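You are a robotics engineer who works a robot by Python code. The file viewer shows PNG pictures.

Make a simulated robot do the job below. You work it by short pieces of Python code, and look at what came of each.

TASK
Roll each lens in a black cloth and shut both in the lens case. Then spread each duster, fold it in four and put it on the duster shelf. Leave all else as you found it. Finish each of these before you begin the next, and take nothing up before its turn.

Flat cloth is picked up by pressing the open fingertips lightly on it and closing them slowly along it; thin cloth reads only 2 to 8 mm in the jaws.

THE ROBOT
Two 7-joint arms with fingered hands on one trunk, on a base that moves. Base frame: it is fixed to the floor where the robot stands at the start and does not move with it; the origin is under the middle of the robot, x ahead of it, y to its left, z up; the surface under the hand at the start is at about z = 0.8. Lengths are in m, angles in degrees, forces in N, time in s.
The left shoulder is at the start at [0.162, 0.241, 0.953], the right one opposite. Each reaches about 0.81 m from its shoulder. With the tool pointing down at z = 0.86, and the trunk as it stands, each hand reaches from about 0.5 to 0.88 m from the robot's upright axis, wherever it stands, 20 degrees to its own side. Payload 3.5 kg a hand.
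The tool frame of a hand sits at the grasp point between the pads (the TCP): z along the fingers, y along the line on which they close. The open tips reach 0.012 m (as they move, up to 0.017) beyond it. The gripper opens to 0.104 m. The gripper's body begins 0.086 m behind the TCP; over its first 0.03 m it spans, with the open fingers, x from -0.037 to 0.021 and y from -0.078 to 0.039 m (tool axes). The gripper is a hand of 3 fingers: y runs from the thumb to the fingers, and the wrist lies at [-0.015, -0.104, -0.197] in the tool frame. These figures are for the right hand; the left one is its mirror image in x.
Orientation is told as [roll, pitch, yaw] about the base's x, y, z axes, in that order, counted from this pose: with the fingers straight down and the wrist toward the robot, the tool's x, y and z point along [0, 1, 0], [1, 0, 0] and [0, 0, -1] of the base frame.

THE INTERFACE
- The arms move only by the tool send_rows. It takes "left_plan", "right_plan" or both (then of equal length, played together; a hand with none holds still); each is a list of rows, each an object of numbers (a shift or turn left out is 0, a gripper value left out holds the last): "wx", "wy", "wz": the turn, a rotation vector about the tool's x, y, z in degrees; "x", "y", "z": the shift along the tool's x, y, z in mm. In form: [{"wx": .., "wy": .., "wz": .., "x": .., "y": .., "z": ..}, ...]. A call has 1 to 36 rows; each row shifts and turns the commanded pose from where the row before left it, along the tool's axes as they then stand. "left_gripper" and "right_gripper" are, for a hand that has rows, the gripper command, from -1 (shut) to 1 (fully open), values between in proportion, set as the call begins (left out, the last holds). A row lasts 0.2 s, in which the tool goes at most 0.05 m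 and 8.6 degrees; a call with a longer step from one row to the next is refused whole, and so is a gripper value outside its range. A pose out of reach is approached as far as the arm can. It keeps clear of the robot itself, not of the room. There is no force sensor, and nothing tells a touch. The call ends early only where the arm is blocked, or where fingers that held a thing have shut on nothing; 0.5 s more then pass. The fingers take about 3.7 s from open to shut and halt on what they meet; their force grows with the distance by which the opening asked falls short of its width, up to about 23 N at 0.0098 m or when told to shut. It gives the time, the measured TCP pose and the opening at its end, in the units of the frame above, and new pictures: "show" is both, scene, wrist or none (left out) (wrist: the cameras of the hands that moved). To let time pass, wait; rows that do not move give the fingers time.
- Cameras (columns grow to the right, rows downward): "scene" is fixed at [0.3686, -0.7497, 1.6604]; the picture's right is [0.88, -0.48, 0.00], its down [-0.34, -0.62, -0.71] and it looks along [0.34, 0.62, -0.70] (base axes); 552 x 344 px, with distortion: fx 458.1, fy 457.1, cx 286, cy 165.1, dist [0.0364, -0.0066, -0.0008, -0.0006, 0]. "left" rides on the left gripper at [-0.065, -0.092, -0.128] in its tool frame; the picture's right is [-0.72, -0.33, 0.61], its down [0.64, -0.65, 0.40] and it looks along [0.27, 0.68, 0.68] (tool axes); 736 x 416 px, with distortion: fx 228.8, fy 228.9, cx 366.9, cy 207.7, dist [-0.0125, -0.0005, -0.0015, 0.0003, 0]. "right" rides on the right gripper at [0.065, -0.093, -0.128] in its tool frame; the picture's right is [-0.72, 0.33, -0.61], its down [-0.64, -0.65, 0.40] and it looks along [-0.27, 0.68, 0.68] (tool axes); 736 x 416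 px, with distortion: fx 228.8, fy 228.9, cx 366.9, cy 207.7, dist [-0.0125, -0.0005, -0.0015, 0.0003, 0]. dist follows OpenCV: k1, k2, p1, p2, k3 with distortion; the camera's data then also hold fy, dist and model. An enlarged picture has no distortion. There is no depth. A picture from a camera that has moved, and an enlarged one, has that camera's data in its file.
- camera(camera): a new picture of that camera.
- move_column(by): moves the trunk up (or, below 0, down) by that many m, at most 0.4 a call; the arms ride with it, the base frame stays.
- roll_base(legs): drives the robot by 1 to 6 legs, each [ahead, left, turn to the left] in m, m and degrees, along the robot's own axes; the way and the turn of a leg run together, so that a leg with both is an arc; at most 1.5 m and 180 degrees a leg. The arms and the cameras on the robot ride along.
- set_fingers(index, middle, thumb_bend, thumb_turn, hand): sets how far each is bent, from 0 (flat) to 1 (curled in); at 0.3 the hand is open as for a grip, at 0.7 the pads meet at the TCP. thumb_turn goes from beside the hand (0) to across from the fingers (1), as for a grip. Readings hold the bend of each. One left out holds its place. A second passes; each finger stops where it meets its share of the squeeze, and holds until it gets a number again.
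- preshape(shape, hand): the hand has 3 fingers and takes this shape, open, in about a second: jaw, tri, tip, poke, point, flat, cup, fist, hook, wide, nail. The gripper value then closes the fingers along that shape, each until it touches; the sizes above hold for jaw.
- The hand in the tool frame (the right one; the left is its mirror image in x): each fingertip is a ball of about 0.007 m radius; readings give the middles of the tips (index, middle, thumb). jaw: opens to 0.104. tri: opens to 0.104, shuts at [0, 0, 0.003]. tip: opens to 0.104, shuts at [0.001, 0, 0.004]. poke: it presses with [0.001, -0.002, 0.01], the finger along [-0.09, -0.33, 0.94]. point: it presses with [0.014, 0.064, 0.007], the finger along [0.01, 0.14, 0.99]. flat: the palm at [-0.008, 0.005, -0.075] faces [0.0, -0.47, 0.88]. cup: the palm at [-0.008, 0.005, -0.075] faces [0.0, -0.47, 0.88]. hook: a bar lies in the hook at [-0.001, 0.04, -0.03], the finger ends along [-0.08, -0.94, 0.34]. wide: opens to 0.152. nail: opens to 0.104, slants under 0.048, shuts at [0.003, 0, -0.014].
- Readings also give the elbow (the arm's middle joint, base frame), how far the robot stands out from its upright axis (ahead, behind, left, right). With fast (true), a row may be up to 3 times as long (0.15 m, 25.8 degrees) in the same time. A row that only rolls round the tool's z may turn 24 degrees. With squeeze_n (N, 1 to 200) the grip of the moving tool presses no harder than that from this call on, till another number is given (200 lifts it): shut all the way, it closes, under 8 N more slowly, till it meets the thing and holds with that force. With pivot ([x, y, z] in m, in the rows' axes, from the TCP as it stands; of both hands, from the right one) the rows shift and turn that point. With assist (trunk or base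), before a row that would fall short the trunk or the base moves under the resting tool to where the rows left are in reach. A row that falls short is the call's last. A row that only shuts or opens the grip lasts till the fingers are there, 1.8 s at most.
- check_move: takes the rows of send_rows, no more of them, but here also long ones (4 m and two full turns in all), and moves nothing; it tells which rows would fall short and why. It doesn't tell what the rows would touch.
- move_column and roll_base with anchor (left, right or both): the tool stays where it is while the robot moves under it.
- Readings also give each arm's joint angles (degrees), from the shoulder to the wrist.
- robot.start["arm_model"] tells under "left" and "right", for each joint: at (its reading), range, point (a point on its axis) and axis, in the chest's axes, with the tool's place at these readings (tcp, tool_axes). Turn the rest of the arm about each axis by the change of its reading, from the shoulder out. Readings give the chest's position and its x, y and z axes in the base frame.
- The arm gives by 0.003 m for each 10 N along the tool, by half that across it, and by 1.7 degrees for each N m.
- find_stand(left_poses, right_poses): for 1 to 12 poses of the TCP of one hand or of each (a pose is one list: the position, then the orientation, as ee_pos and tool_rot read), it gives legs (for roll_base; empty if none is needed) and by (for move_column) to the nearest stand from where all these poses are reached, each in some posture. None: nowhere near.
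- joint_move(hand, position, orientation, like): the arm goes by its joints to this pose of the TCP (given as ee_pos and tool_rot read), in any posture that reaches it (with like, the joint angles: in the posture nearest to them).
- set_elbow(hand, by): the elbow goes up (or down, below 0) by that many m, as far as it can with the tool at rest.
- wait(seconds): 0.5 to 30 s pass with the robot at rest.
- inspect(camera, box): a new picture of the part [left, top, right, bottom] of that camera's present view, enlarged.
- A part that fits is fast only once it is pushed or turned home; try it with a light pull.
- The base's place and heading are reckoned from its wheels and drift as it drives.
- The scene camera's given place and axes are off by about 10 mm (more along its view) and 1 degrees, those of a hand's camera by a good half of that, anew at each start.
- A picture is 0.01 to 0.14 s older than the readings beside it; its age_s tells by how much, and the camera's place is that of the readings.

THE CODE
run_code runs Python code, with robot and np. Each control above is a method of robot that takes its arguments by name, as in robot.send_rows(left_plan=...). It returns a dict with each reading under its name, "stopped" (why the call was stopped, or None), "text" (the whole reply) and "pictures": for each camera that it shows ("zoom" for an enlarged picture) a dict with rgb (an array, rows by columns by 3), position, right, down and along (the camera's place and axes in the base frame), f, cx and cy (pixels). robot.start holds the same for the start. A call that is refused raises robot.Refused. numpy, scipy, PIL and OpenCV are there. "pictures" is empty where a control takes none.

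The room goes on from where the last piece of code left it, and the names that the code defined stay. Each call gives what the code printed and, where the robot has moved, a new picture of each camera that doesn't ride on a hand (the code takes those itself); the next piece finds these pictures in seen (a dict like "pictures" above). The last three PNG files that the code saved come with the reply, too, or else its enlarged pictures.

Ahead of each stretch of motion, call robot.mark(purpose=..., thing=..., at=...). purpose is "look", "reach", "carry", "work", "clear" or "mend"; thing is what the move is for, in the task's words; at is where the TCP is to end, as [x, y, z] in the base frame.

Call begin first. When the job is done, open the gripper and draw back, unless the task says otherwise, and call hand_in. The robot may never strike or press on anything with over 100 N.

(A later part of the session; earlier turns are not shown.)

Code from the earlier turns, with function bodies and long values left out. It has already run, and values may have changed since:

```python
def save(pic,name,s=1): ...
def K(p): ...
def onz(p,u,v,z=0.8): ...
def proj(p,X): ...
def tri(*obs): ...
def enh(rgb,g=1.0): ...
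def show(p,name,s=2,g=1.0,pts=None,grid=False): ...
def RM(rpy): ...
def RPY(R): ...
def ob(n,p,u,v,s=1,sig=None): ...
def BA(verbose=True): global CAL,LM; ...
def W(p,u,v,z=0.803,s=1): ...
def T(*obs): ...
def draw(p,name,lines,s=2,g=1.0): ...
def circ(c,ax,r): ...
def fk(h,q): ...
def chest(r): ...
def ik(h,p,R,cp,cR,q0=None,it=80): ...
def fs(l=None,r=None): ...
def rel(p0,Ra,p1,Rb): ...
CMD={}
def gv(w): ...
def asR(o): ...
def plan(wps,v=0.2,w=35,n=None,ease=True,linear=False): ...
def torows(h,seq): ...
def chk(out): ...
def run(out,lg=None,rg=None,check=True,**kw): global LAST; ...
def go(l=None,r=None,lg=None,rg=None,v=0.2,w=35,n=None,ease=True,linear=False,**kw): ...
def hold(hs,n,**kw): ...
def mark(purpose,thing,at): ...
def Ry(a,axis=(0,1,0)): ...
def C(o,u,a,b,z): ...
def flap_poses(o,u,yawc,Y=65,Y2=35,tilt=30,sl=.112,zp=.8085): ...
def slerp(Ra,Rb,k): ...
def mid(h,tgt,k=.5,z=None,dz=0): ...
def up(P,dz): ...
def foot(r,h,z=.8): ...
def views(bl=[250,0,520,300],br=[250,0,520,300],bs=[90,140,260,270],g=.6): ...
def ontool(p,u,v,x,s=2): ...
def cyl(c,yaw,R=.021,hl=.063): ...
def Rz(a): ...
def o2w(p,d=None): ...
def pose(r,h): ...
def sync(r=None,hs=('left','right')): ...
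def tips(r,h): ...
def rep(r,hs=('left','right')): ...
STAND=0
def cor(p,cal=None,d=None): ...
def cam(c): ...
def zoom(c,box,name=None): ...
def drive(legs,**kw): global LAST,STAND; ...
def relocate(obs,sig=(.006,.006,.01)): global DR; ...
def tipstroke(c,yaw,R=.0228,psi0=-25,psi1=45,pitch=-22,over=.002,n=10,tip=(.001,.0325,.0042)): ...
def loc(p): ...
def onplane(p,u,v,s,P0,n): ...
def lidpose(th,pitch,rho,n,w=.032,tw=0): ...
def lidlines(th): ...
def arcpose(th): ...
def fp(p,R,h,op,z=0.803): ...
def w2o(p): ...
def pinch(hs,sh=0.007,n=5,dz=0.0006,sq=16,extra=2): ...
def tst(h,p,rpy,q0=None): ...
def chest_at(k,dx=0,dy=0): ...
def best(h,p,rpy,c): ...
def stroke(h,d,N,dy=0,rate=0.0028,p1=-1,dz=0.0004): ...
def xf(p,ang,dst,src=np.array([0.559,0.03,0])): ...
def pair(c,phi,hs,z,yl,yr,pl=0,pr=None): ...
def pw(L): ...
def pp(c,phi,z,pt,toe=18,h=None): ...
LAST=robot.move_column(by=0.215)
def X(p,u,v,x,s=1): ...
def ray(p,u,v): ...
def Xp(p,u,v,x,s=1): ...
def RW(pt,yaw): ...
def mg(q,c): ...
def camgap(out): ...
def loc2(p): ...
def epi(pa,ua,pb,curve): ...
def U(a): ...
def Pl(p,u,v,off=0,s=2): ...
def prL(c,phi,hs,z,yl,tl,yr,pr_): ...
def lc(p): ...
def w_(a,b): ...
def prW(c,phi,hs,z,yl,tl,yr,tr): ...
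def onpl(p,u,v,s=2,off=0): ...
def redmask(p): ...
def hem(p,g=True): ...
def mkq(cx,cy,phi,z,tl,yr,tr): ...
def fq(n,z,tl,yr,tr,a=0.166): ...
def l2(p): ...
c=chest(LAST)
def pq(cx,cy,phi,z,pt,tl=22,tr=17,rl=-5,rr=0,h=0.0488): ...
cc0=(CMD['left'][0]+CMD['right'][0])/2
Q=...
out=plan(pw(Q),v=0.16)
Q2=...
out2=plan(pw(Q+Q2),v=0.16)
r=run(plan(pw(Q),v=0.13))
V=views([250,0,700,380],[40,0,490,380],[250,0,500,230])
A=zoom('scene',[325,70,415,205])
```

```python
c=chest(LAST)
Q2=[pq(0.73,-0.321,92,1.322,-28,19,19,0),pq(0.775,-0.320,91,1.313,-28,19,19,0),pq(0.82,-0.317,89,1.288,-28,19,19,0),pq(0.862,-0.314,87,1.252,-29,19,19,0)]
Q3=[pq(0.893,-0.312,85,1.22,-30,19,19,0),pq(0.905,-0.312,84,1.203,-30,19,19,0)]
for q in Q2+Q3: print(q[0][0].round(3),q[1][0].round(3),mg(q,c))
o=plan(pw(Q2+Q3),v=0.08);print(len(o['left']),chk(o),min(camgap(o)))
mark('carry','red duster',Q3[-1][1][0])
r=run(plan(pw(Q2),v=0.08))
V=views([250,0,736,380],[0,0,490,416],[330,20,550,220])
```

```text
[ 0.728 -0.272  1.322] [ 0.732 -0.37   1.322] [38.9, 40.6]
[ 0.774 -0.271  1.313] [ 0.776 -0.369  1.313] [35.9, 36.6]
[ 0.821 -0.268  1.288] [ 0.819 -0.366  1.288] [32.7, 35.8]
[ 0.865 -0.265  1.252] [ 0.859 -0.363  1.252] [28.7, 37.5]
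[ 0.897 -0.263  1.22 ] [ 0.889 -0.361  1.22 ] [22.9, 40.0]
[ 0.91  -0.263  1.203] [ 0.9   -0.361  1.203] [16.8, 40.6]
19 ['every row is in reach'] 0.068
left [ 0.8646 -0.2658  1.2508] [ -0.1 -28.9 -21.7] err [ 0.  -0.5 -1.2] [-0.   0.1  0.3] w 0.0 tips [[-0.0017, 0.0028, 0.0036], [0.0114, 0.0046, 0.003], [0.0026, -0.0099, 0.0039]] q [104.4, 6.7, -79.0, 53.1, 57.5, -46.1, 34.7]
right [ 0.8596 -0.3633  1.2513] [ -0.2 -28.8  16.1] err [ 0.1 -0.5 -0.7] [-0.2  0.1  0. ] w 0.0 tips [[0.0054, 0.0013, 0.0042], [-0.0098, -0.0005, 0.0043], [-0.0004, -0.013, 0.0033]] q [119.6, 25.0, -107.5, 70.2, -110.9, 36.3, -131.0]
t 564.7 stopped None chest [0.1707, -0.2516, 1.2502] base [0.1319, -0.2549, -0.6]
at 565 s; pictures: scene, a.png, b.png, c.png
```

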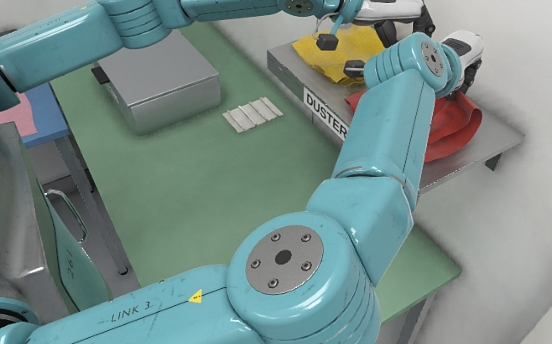

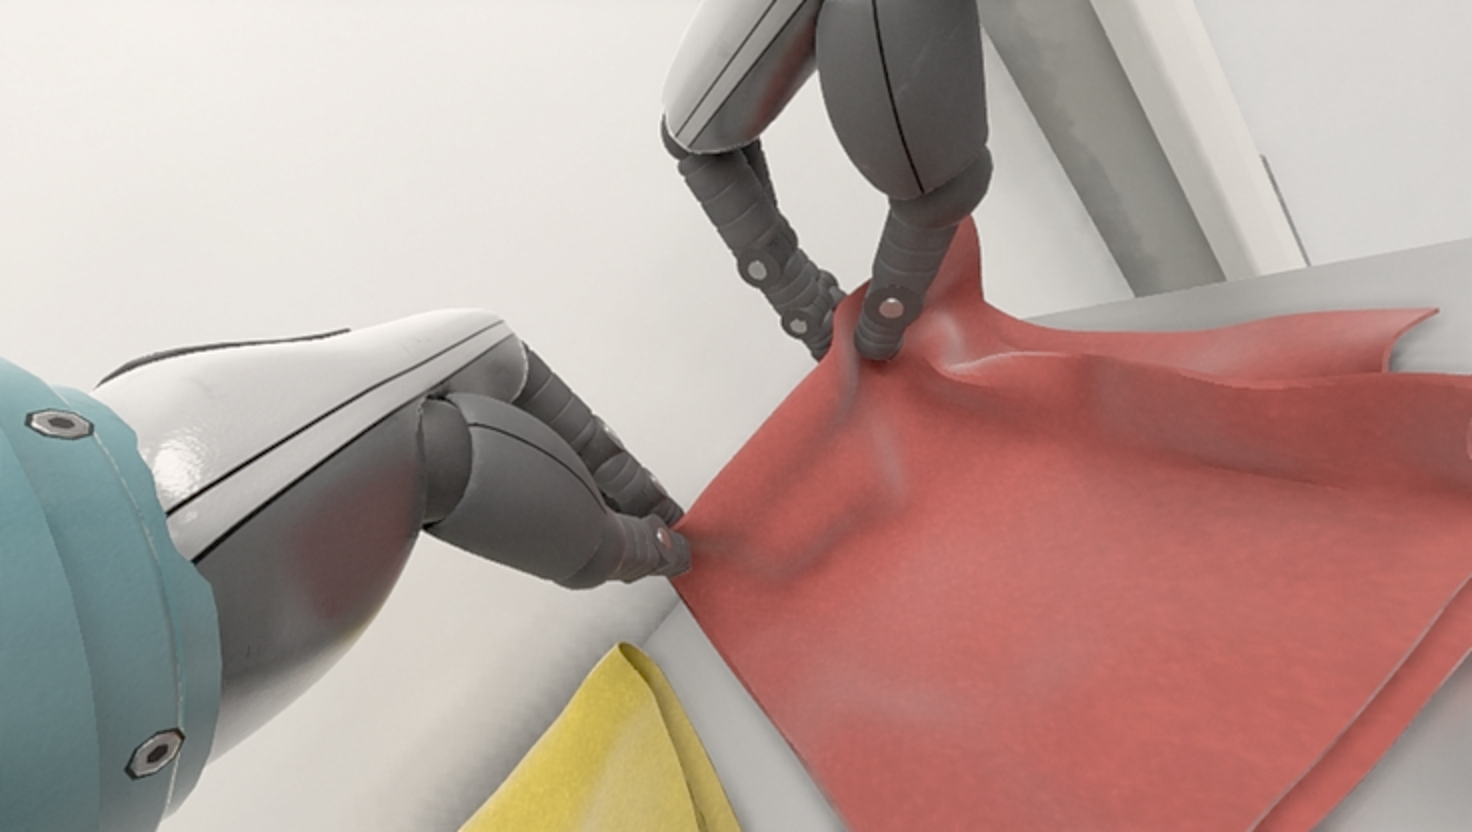

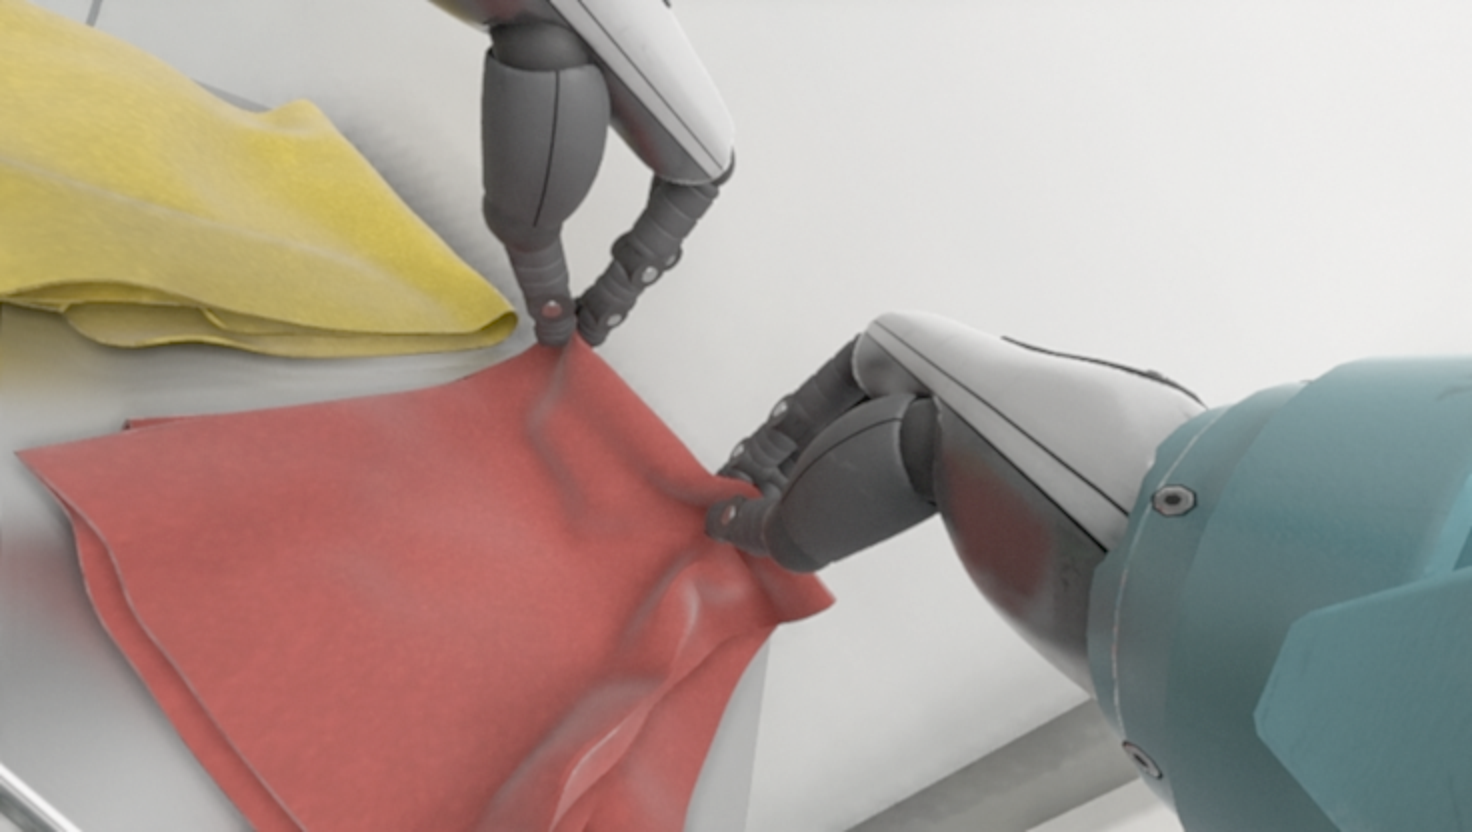

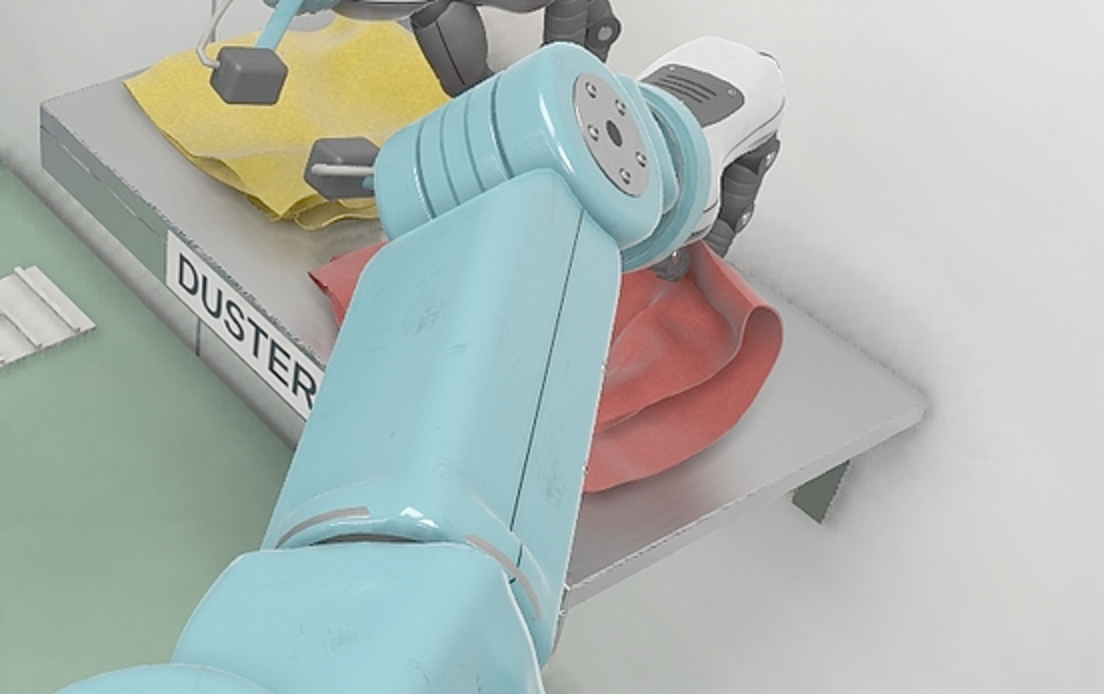

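```python
for uv,z in [((15,453),1.184),((125,422),1.179),((90,595),1.181),((255,830),1.181),((305,830),1.185),((0,765),1.176),((80,830),1.176),((768,650),1.176),((745,830),1.176),((685,830),1.178),((740,680),1.178),((300,357),1.178),((470,348),1.178),((195,82),1.176),((265,108),1.176)]: print('R',uv,W(V['right'],*uv,z,2).round(3))
for uv,z in [((1437,310),1.178),((1385,372),1.178),((1470,578),1.185),((1470,655),1.181),((1305,830),1.181),((680,598),1.176),((648,638),1.176),((1050,318),1.176),((1470,238),1.176)]: print('L',uv,W(V['left'],*uv,z,2).round(3))
```

```text
R (15, 453) [ 0.751 -0.238  1.184]
R (125, 422) [ 0.771 -0.23   1.179]
R (90, 595) [ 0.746 -0.274  1.181]
R (255, 830) [ 0.741 -0.333  1.181]
R (305, 830) [ 0.744 -0.34   1.185]
R (0, 765) [ 0.728 -0.296  1.176]
R (80, 830) [ 0.729 -0.313  1.176]
R (768, 650) [ 0.908 -0.448  1.176]
R (745, 830) [ 0.82  -0.454  1.176]
R (685, 830) [ 0.803 -0.428  1.178]
R (740, 680) [ 0.872 -0.434  1.178]
R (300, 357) [ 0.821 -0.21   1.178]
R (470, 348) [ 0.9   -0.21   1.178]
R (195, 82) [ 0.891 -0.011  1.176]
R (265, 108) [ 0.921 -0.01   1.176]
L (1437, 310) [ 0.769 -0.429  1.178]
L (1385, 372) [ 0.77  -0.409  1.178]
L (1470, 578) [ 0.743 -0.352  1.185]
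L (1470, 655) [ 0.74  -0.34   1.181]
L (1305, 830) [ 0.744 -0.301  1.181]
L (680, 598) [ 0.953 -0.241  1.176]
L (648, 638) [ 0.95  -0.212  1.176]
L (1050, 318) [ 0.869 -0.45   1.176]
L (1470, 238) [ 0.773 -0.458  1.176]
at 565 s; pictures: none, as the robot has not moved
```

```python
Q3=[pq(0.893,-0.312,86,1.228,-30,19,19,0),pq(0.909,-0.311,86,1.211,-30,19,19,0),pq(0.910,-0.311,86,1.201,-30,19,19,0)]
for q in Q3: print(q[0][0].round(3),q[1][0].round(3),mg(q,c))
mark('carry','red duster',Q3[-1][1][0])
r=run(plan(pw(Q3),v=0.06))
V=views([250,0,736,416],[0,0,490,416],[330,20,550,220])
```

```text
[ 0.896 -0.263  1.228] [ 0.89  -0.361  1.228] [22.6, 35.8]
[ 0.912 -0.262  1.211] [ 0.906 -0.36   1.211] [14.1, 31.2]
[ 0.913 -0.262  1.201] [ 0.907 -0.36   1.201] [14.8, 32.7]
left [ 0.9135 -0.2626  1.2011] [  0.2 -30.1 -22.9] err [ 0.  -0.3  0.1] [ 0.1 -0.2  0.2] w 0.0 tips [[-0.0069, 0.0021, 0.0039], [0.0114, 0.0046, 0.003], [0.0022, -0.008, 0.0041]] q [99.4, -5.1, -74.1, 24.8, 67.2, -33.5, 10.8]
right [ 0.9066 -0.3594  1.2018] [ -0.2 -30.2  15.2] err [0.  0.3 0.8] [-0.1 -0.2  0.1] w 0.0 tips [[0.0054, 0.0013, 0.0042], [-0.0098, -0.0005, 0.0043], [-0.0004, -0.013, 0.0033]] q [111.0, 17.8, -108.0, 55.2, -111.8, 28.6, -134.3]
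t 567.1 stopped None chest [0.17, -0.2514, 1.2503] base [0.1319, -0.2549, -0.6]
at 567 s; pictures: scene, a.png, b.png, c.png
```

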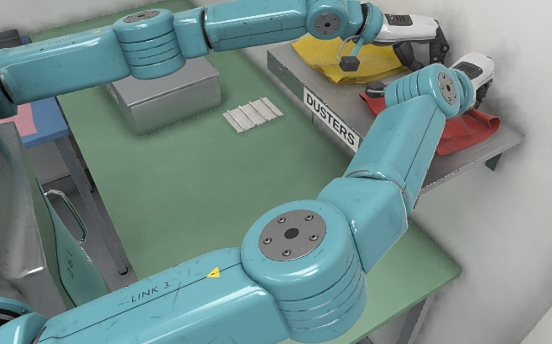

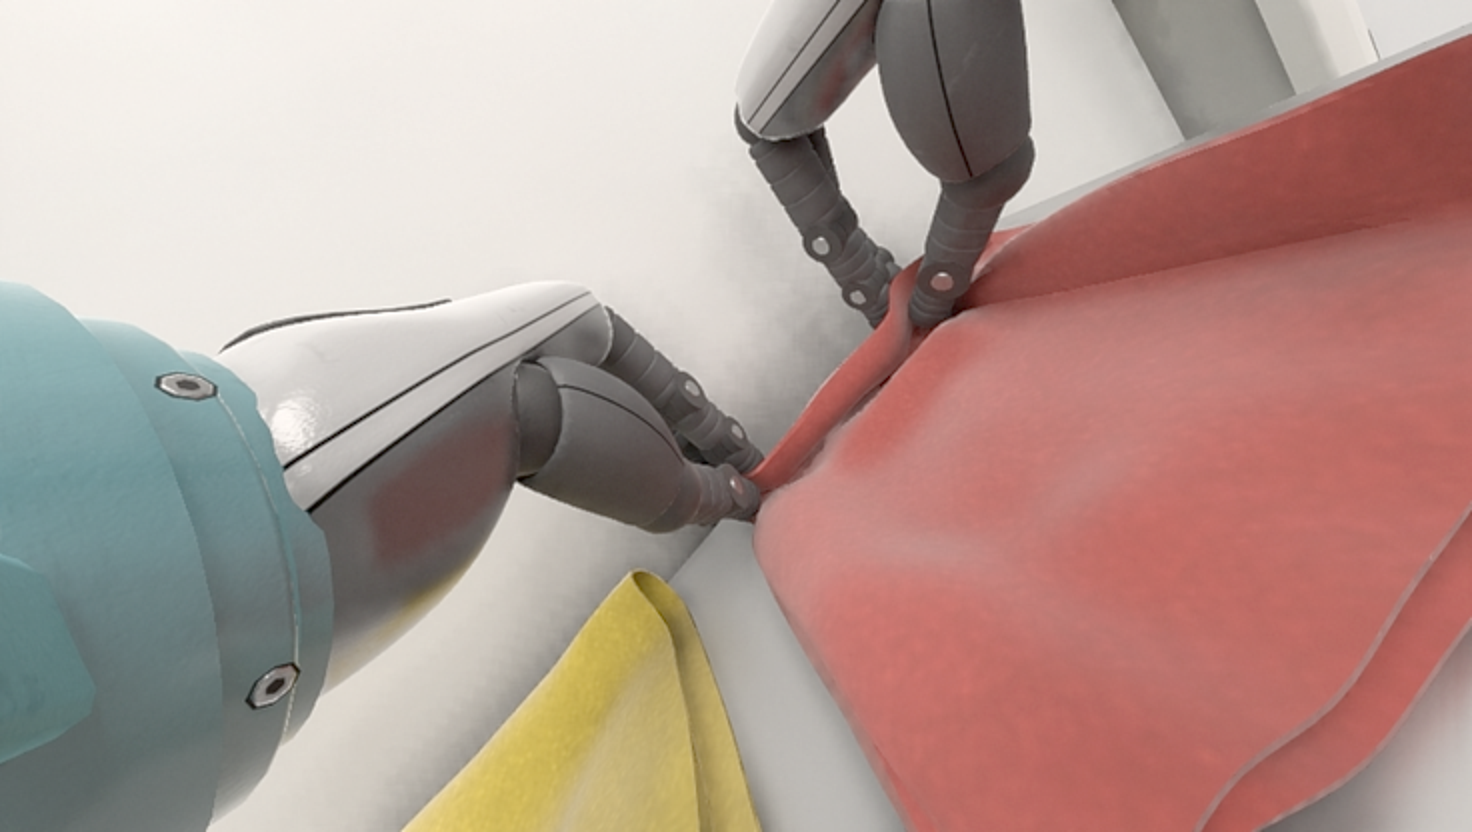

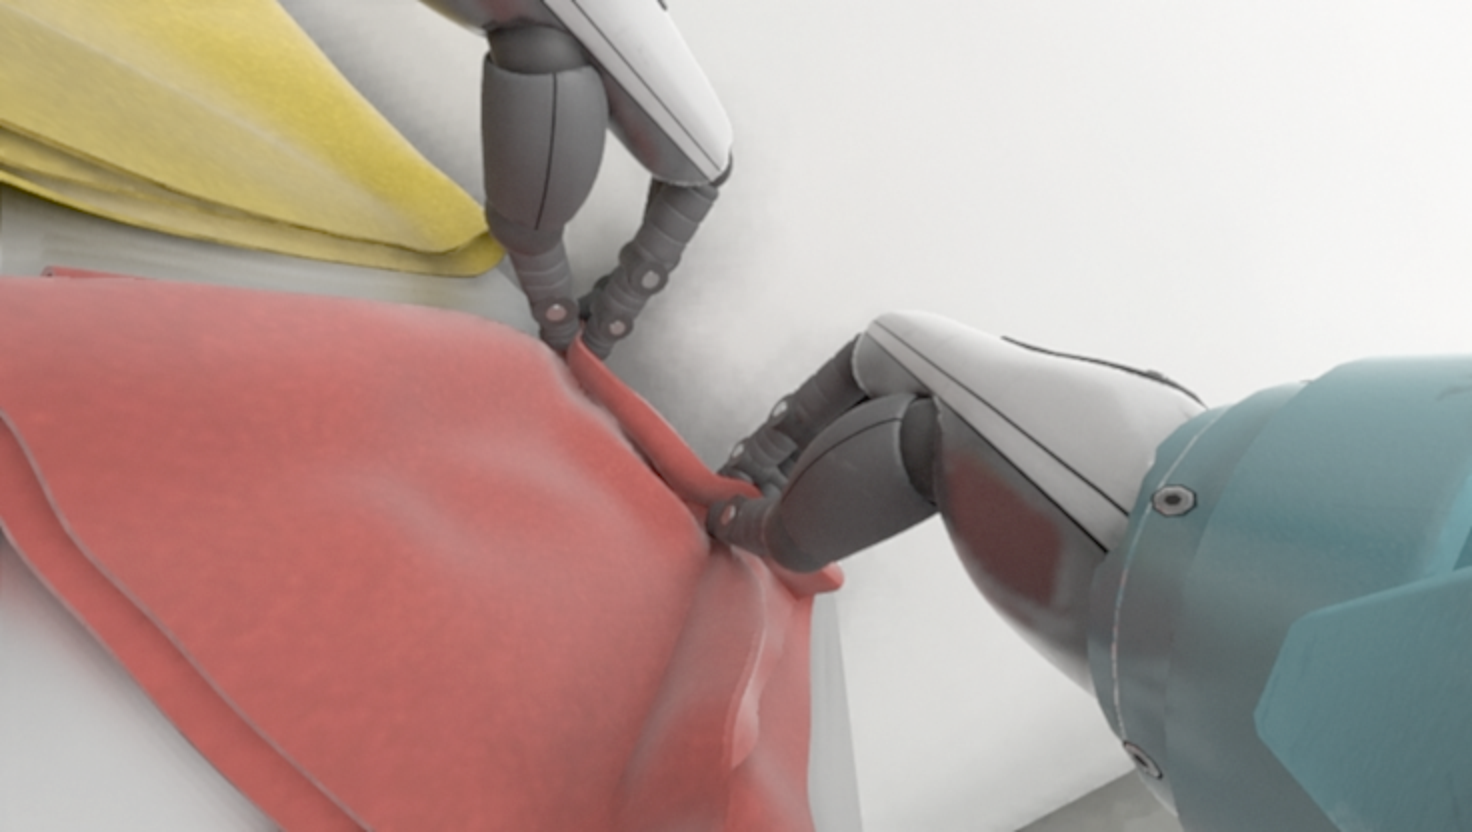

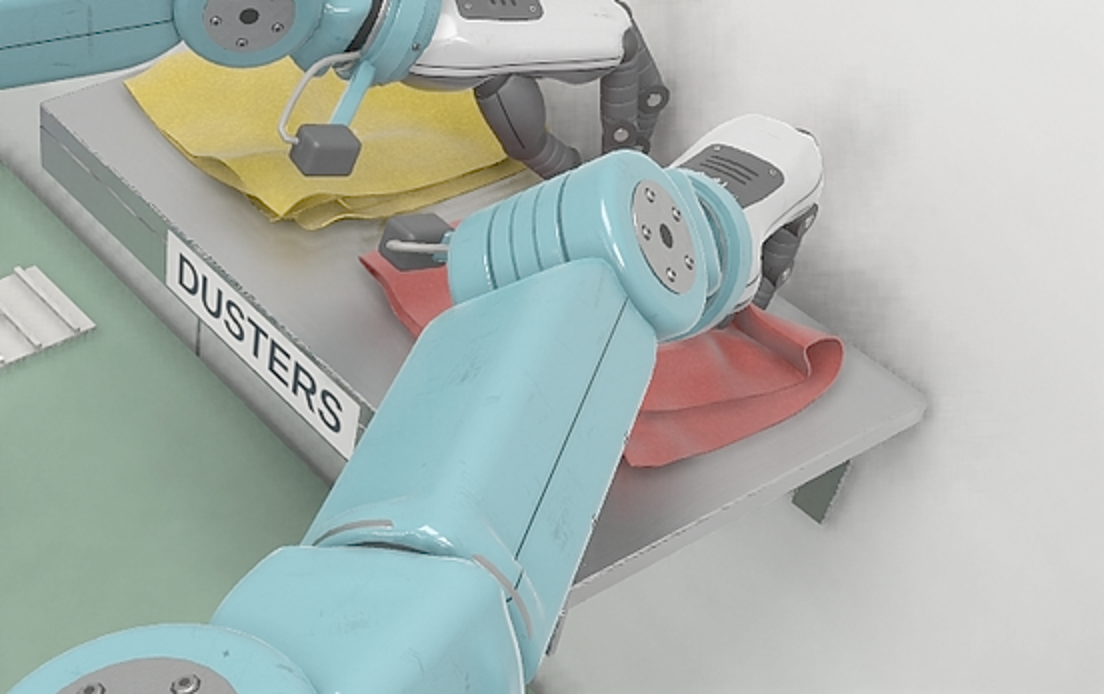

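```python
pl_,Rl_=CMD['left'];pr_,Rr_=CMD['right']
mark('clear','red duster',pr_+[-0.012,0,0.065])
offs=[(0,0.002),(0,0.005),(-0.001,0.008),(-0.001,0.013),(-0.002,0.022),(-0.005,0.036),(-0.009,0.052),(-0.012,0.065)]
out={'left':[(pl_+[a,0,b],Rl_) for a,b in offs],'right':[(pr_+[a,0,b],Rr_) for a,b in offs]}
r=run(out,lg=gv(0.02),rg=gv(0.024))
V=views([250,0,736,416],[0,0,490,416],[330,20,550,220])
```

```text
left [ 0.9012 -0.2626  1.265 ] [  0.2 -30.  -22.9] err [-0.3 -0.3 -1. ] [ 0.2 -0.1  0.2] w 0.0201 tips [[-0.0068, 0.0179, 0.0043], [0.0118, 0.0193, 0.0041], [0.0, -0.0178, 0.0023]] q [105.5, -5.0, -71.2, 25.2, 68.0, -40.3, 10.2]
right [ 0.8949 -0.36    1.2663] [ -0.2 -30.1  15.1] err [ 0.3 -0.3  0.3] [-0.1 -0.1  0. ] w 0.0239 tips [[0.0059, 0.0189, 0.0037], [-0.0109, 0.0189, 0.0044], [-0.0002, -0.0194, 0.0034]] q [116.7, 18.1, -104.8, 54.8, -103.7, 34.6, -142.2]
t 569.0 stopped None chest [0.1704, -0.2515, 1.2502] base [0.1319, -0.2549, -0.6]
at 569 s; pictures: scene, a.png, b.png, c.png
```

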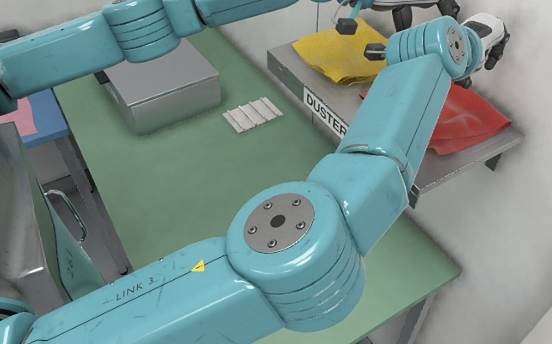

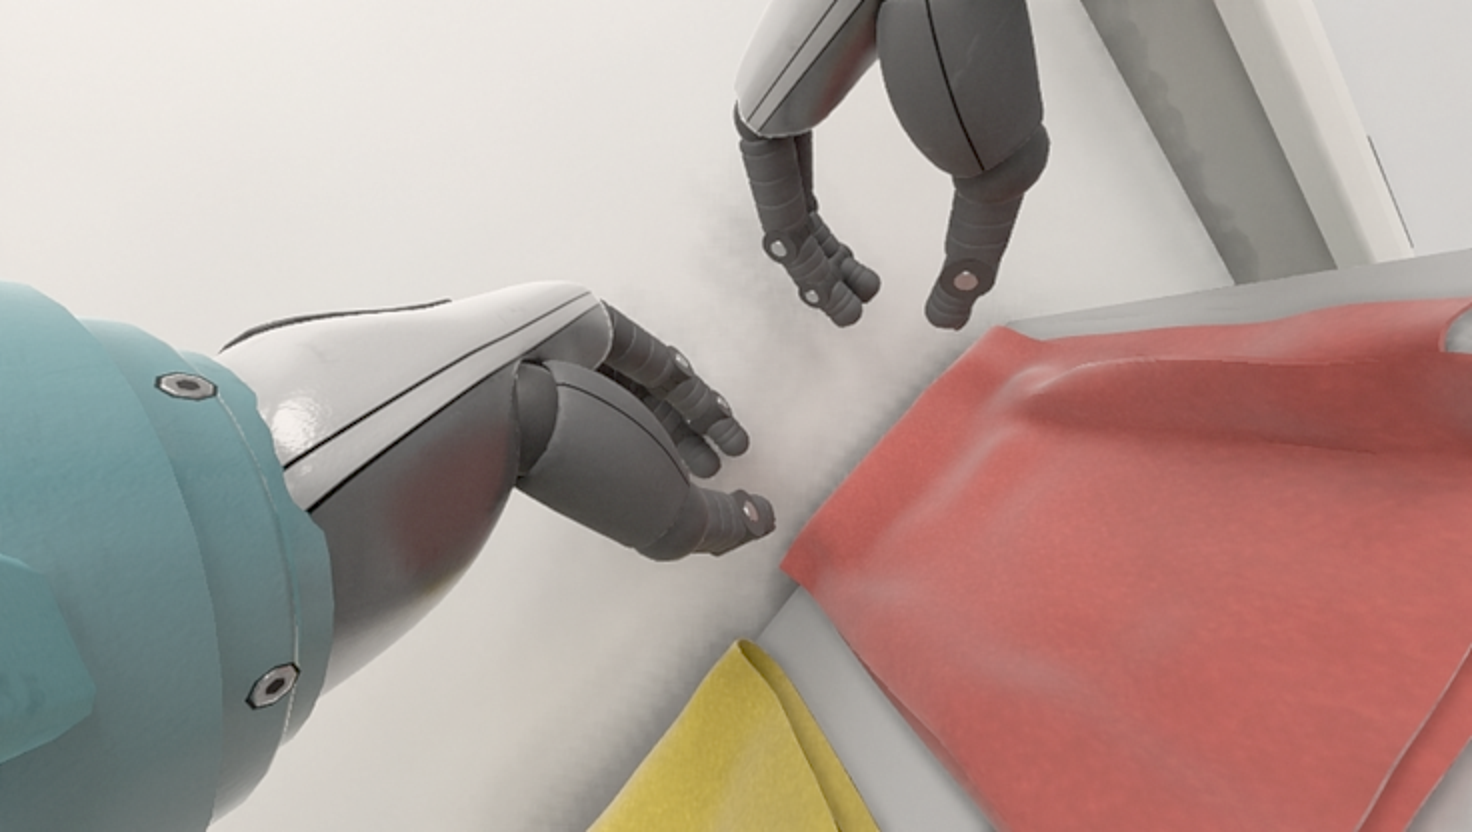

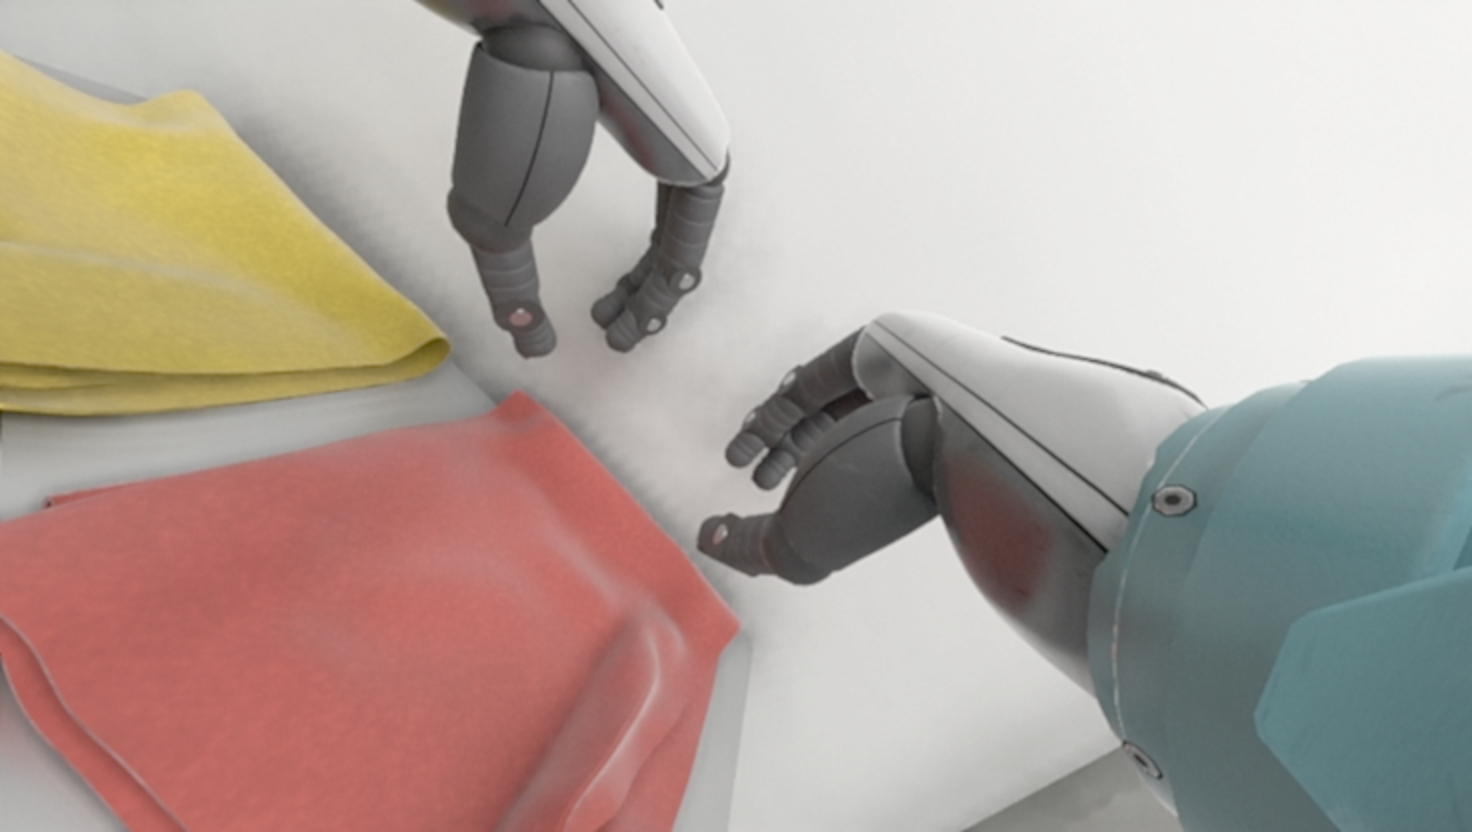

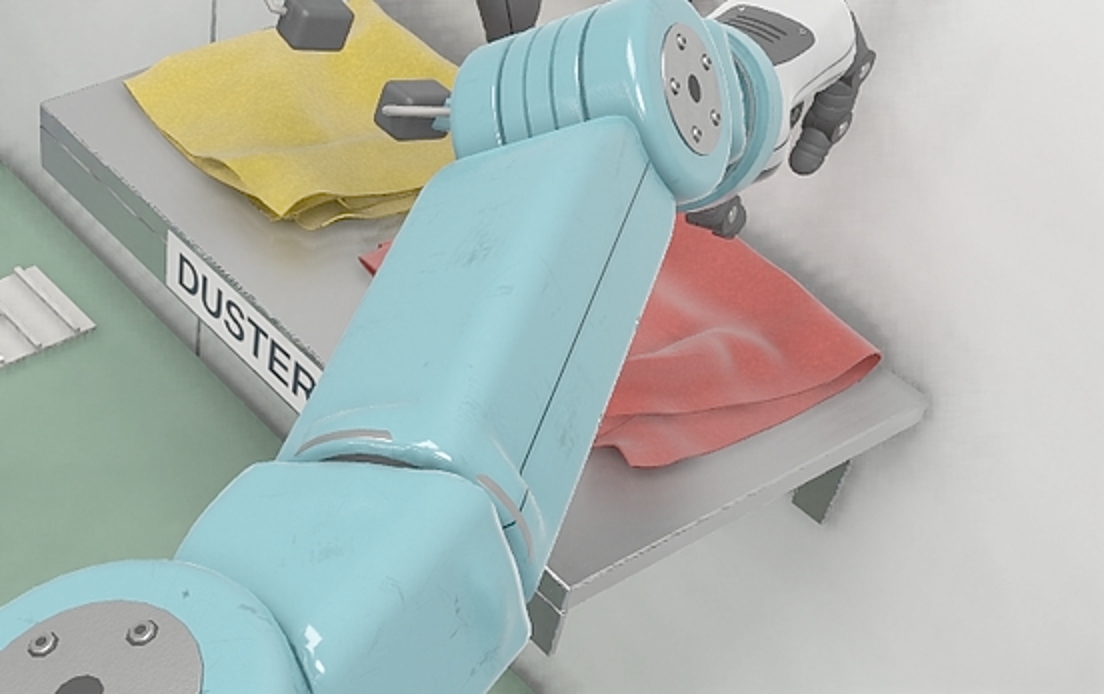

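```python
Lf=cam('left') if False else robot.camera(camera='left')['pictures']['left']
Rf=robot.camera(camera='right')['pictures']['right']
Lf['cam']='left';Rf['cam']='right';Lf['stand']=STAND;Rf['stand']=STAND
show(Lf,'a.png',2,0.6);show(Rf,'b.png',2,0.6)
Sz=zoom('scene',[420,80,530,170]);show(Sz,'c.png',2,0.55)
print('fold left',T((V['left'],780,567,2),(V['right'],518,392,2)))
print('fold right',T((V['left'],997,326,2),(V['right'],738,628,2)),T((V['scene'],880,357,2),(V['right'],738,628,2)))
```

```text
fold left (array([ 0.9348, -0.2455,  1.2011]), [0.0007, 0.0007])
fold right (array([ 0.9318, -0.4193,  1.1969]), [0.0008, 0.0008]) (array([ 0.9391, -0.4225,  1.1909]), [0.0001, 0.0001])
at 569 s; pictures: a.png, b.png, c.png
```

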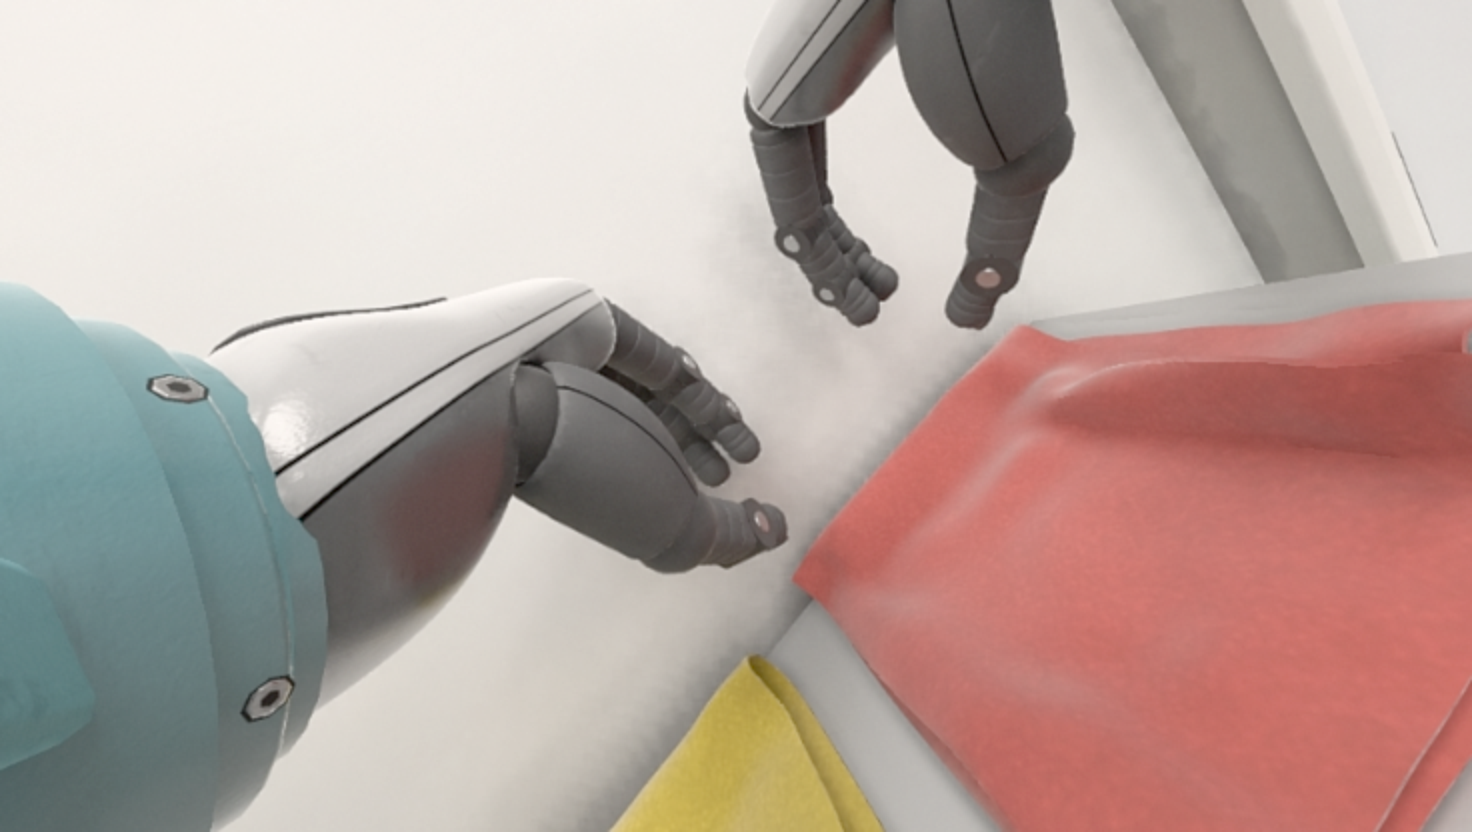

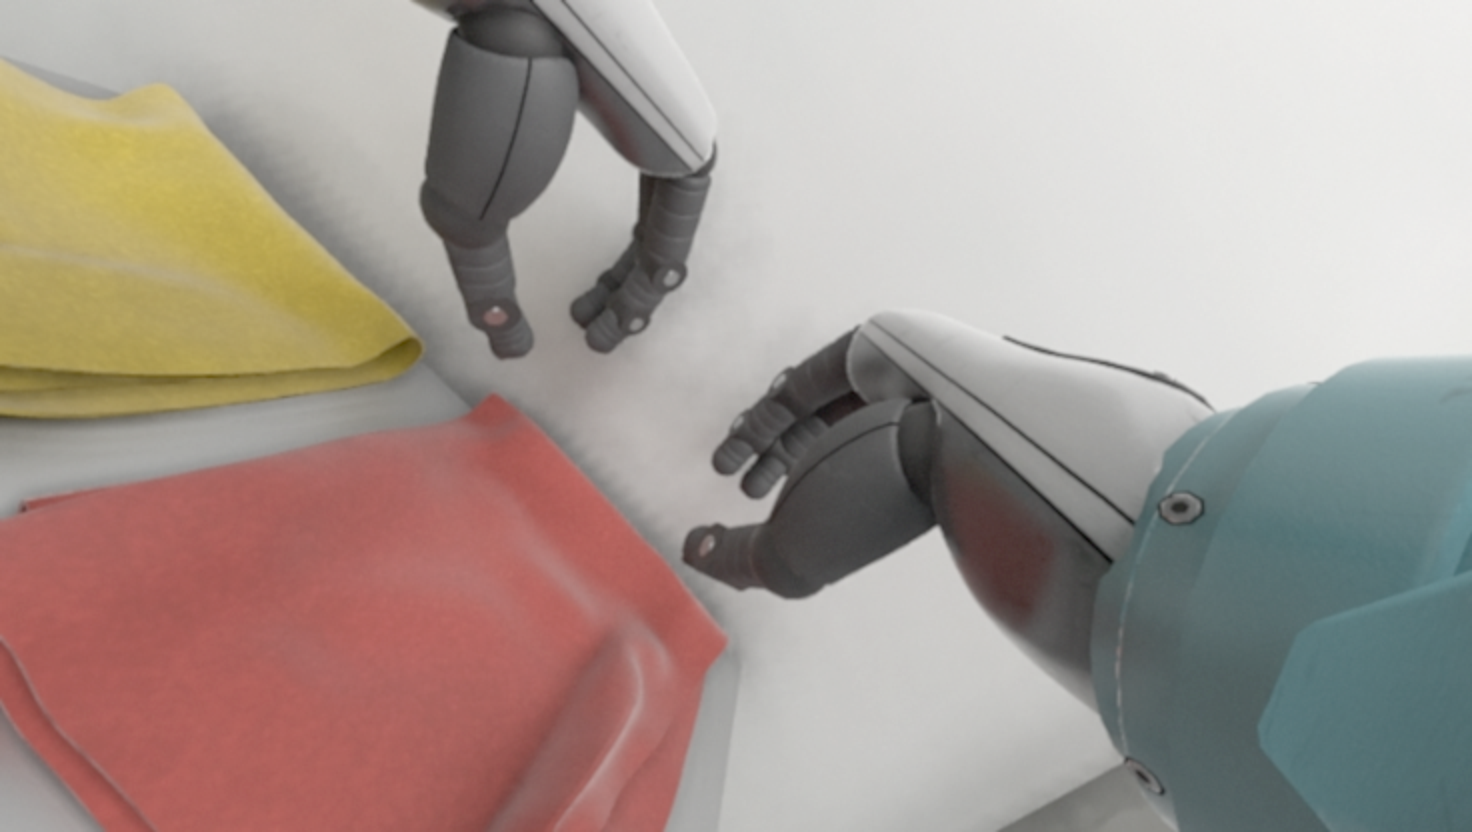

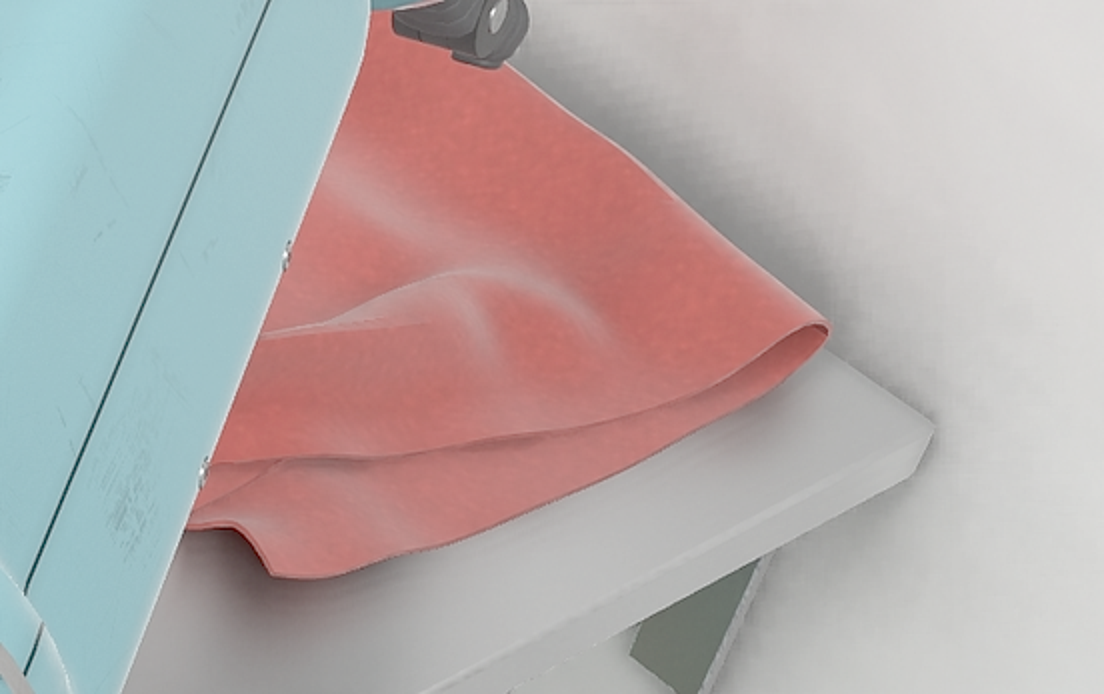

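```python
wl=[((0.80,-0.24,1.30),[0,-28,-21]),((0.61,-0.17,1.29),[0,-22,-15])]
wr=[((0.795,-0.37,1.30),[0,-28,15]),((0.60,-0.39,1.29),[0,-22,12])]
out=plan({'left':wl,'right':wr},v=0.14);print(len(out['left']),chk(out),min(camgap(out)))
mark('clear','red duster',wr[-1][0])
r=run(out,lg=1,rg=1)
V=views([380,100,700,400],[40,100,360,400],[260,0,540,220])
```

```text
14 ['every row is in reach'] 0.072
left [ 0.6099 -0.1708  1.2888] [  0.  -22.  -14.9] err [-0.1 -0.8 -1.2] [ 0.  -0.   0.1] w 0.1038 tips [[-0.006, 0.0594, 0.0028], [0.011, 0.059, 0.004], [-0.0006, -0.0585, 0.0021]] q [118.5, 39.1, -75.4, 122.6, 65.5, -84.0, 70.3]
right [ 0.6002 -0.3901  1.2889] [ -0.2 -22.3  11.9] err [ 0.2 -0.1 -1.1] [-0.1 -0.3 -0.1] w 0.0977 tips [[0.006, 0.0581, 0.0024], [-0.011, 0.0587, 0.0036], [0.0, -0.0608, 0.001]] q [146.4, 48.5, -105.2, 128.0, -106.0, 67.3, -104.3]
t 572.3 stopped None chest [0.1706, -0.2517, 1.2496] base [0.1319, -0.2549, -0.6]
at 573 s; pictures: scene, a.png, b.png, c.png
```

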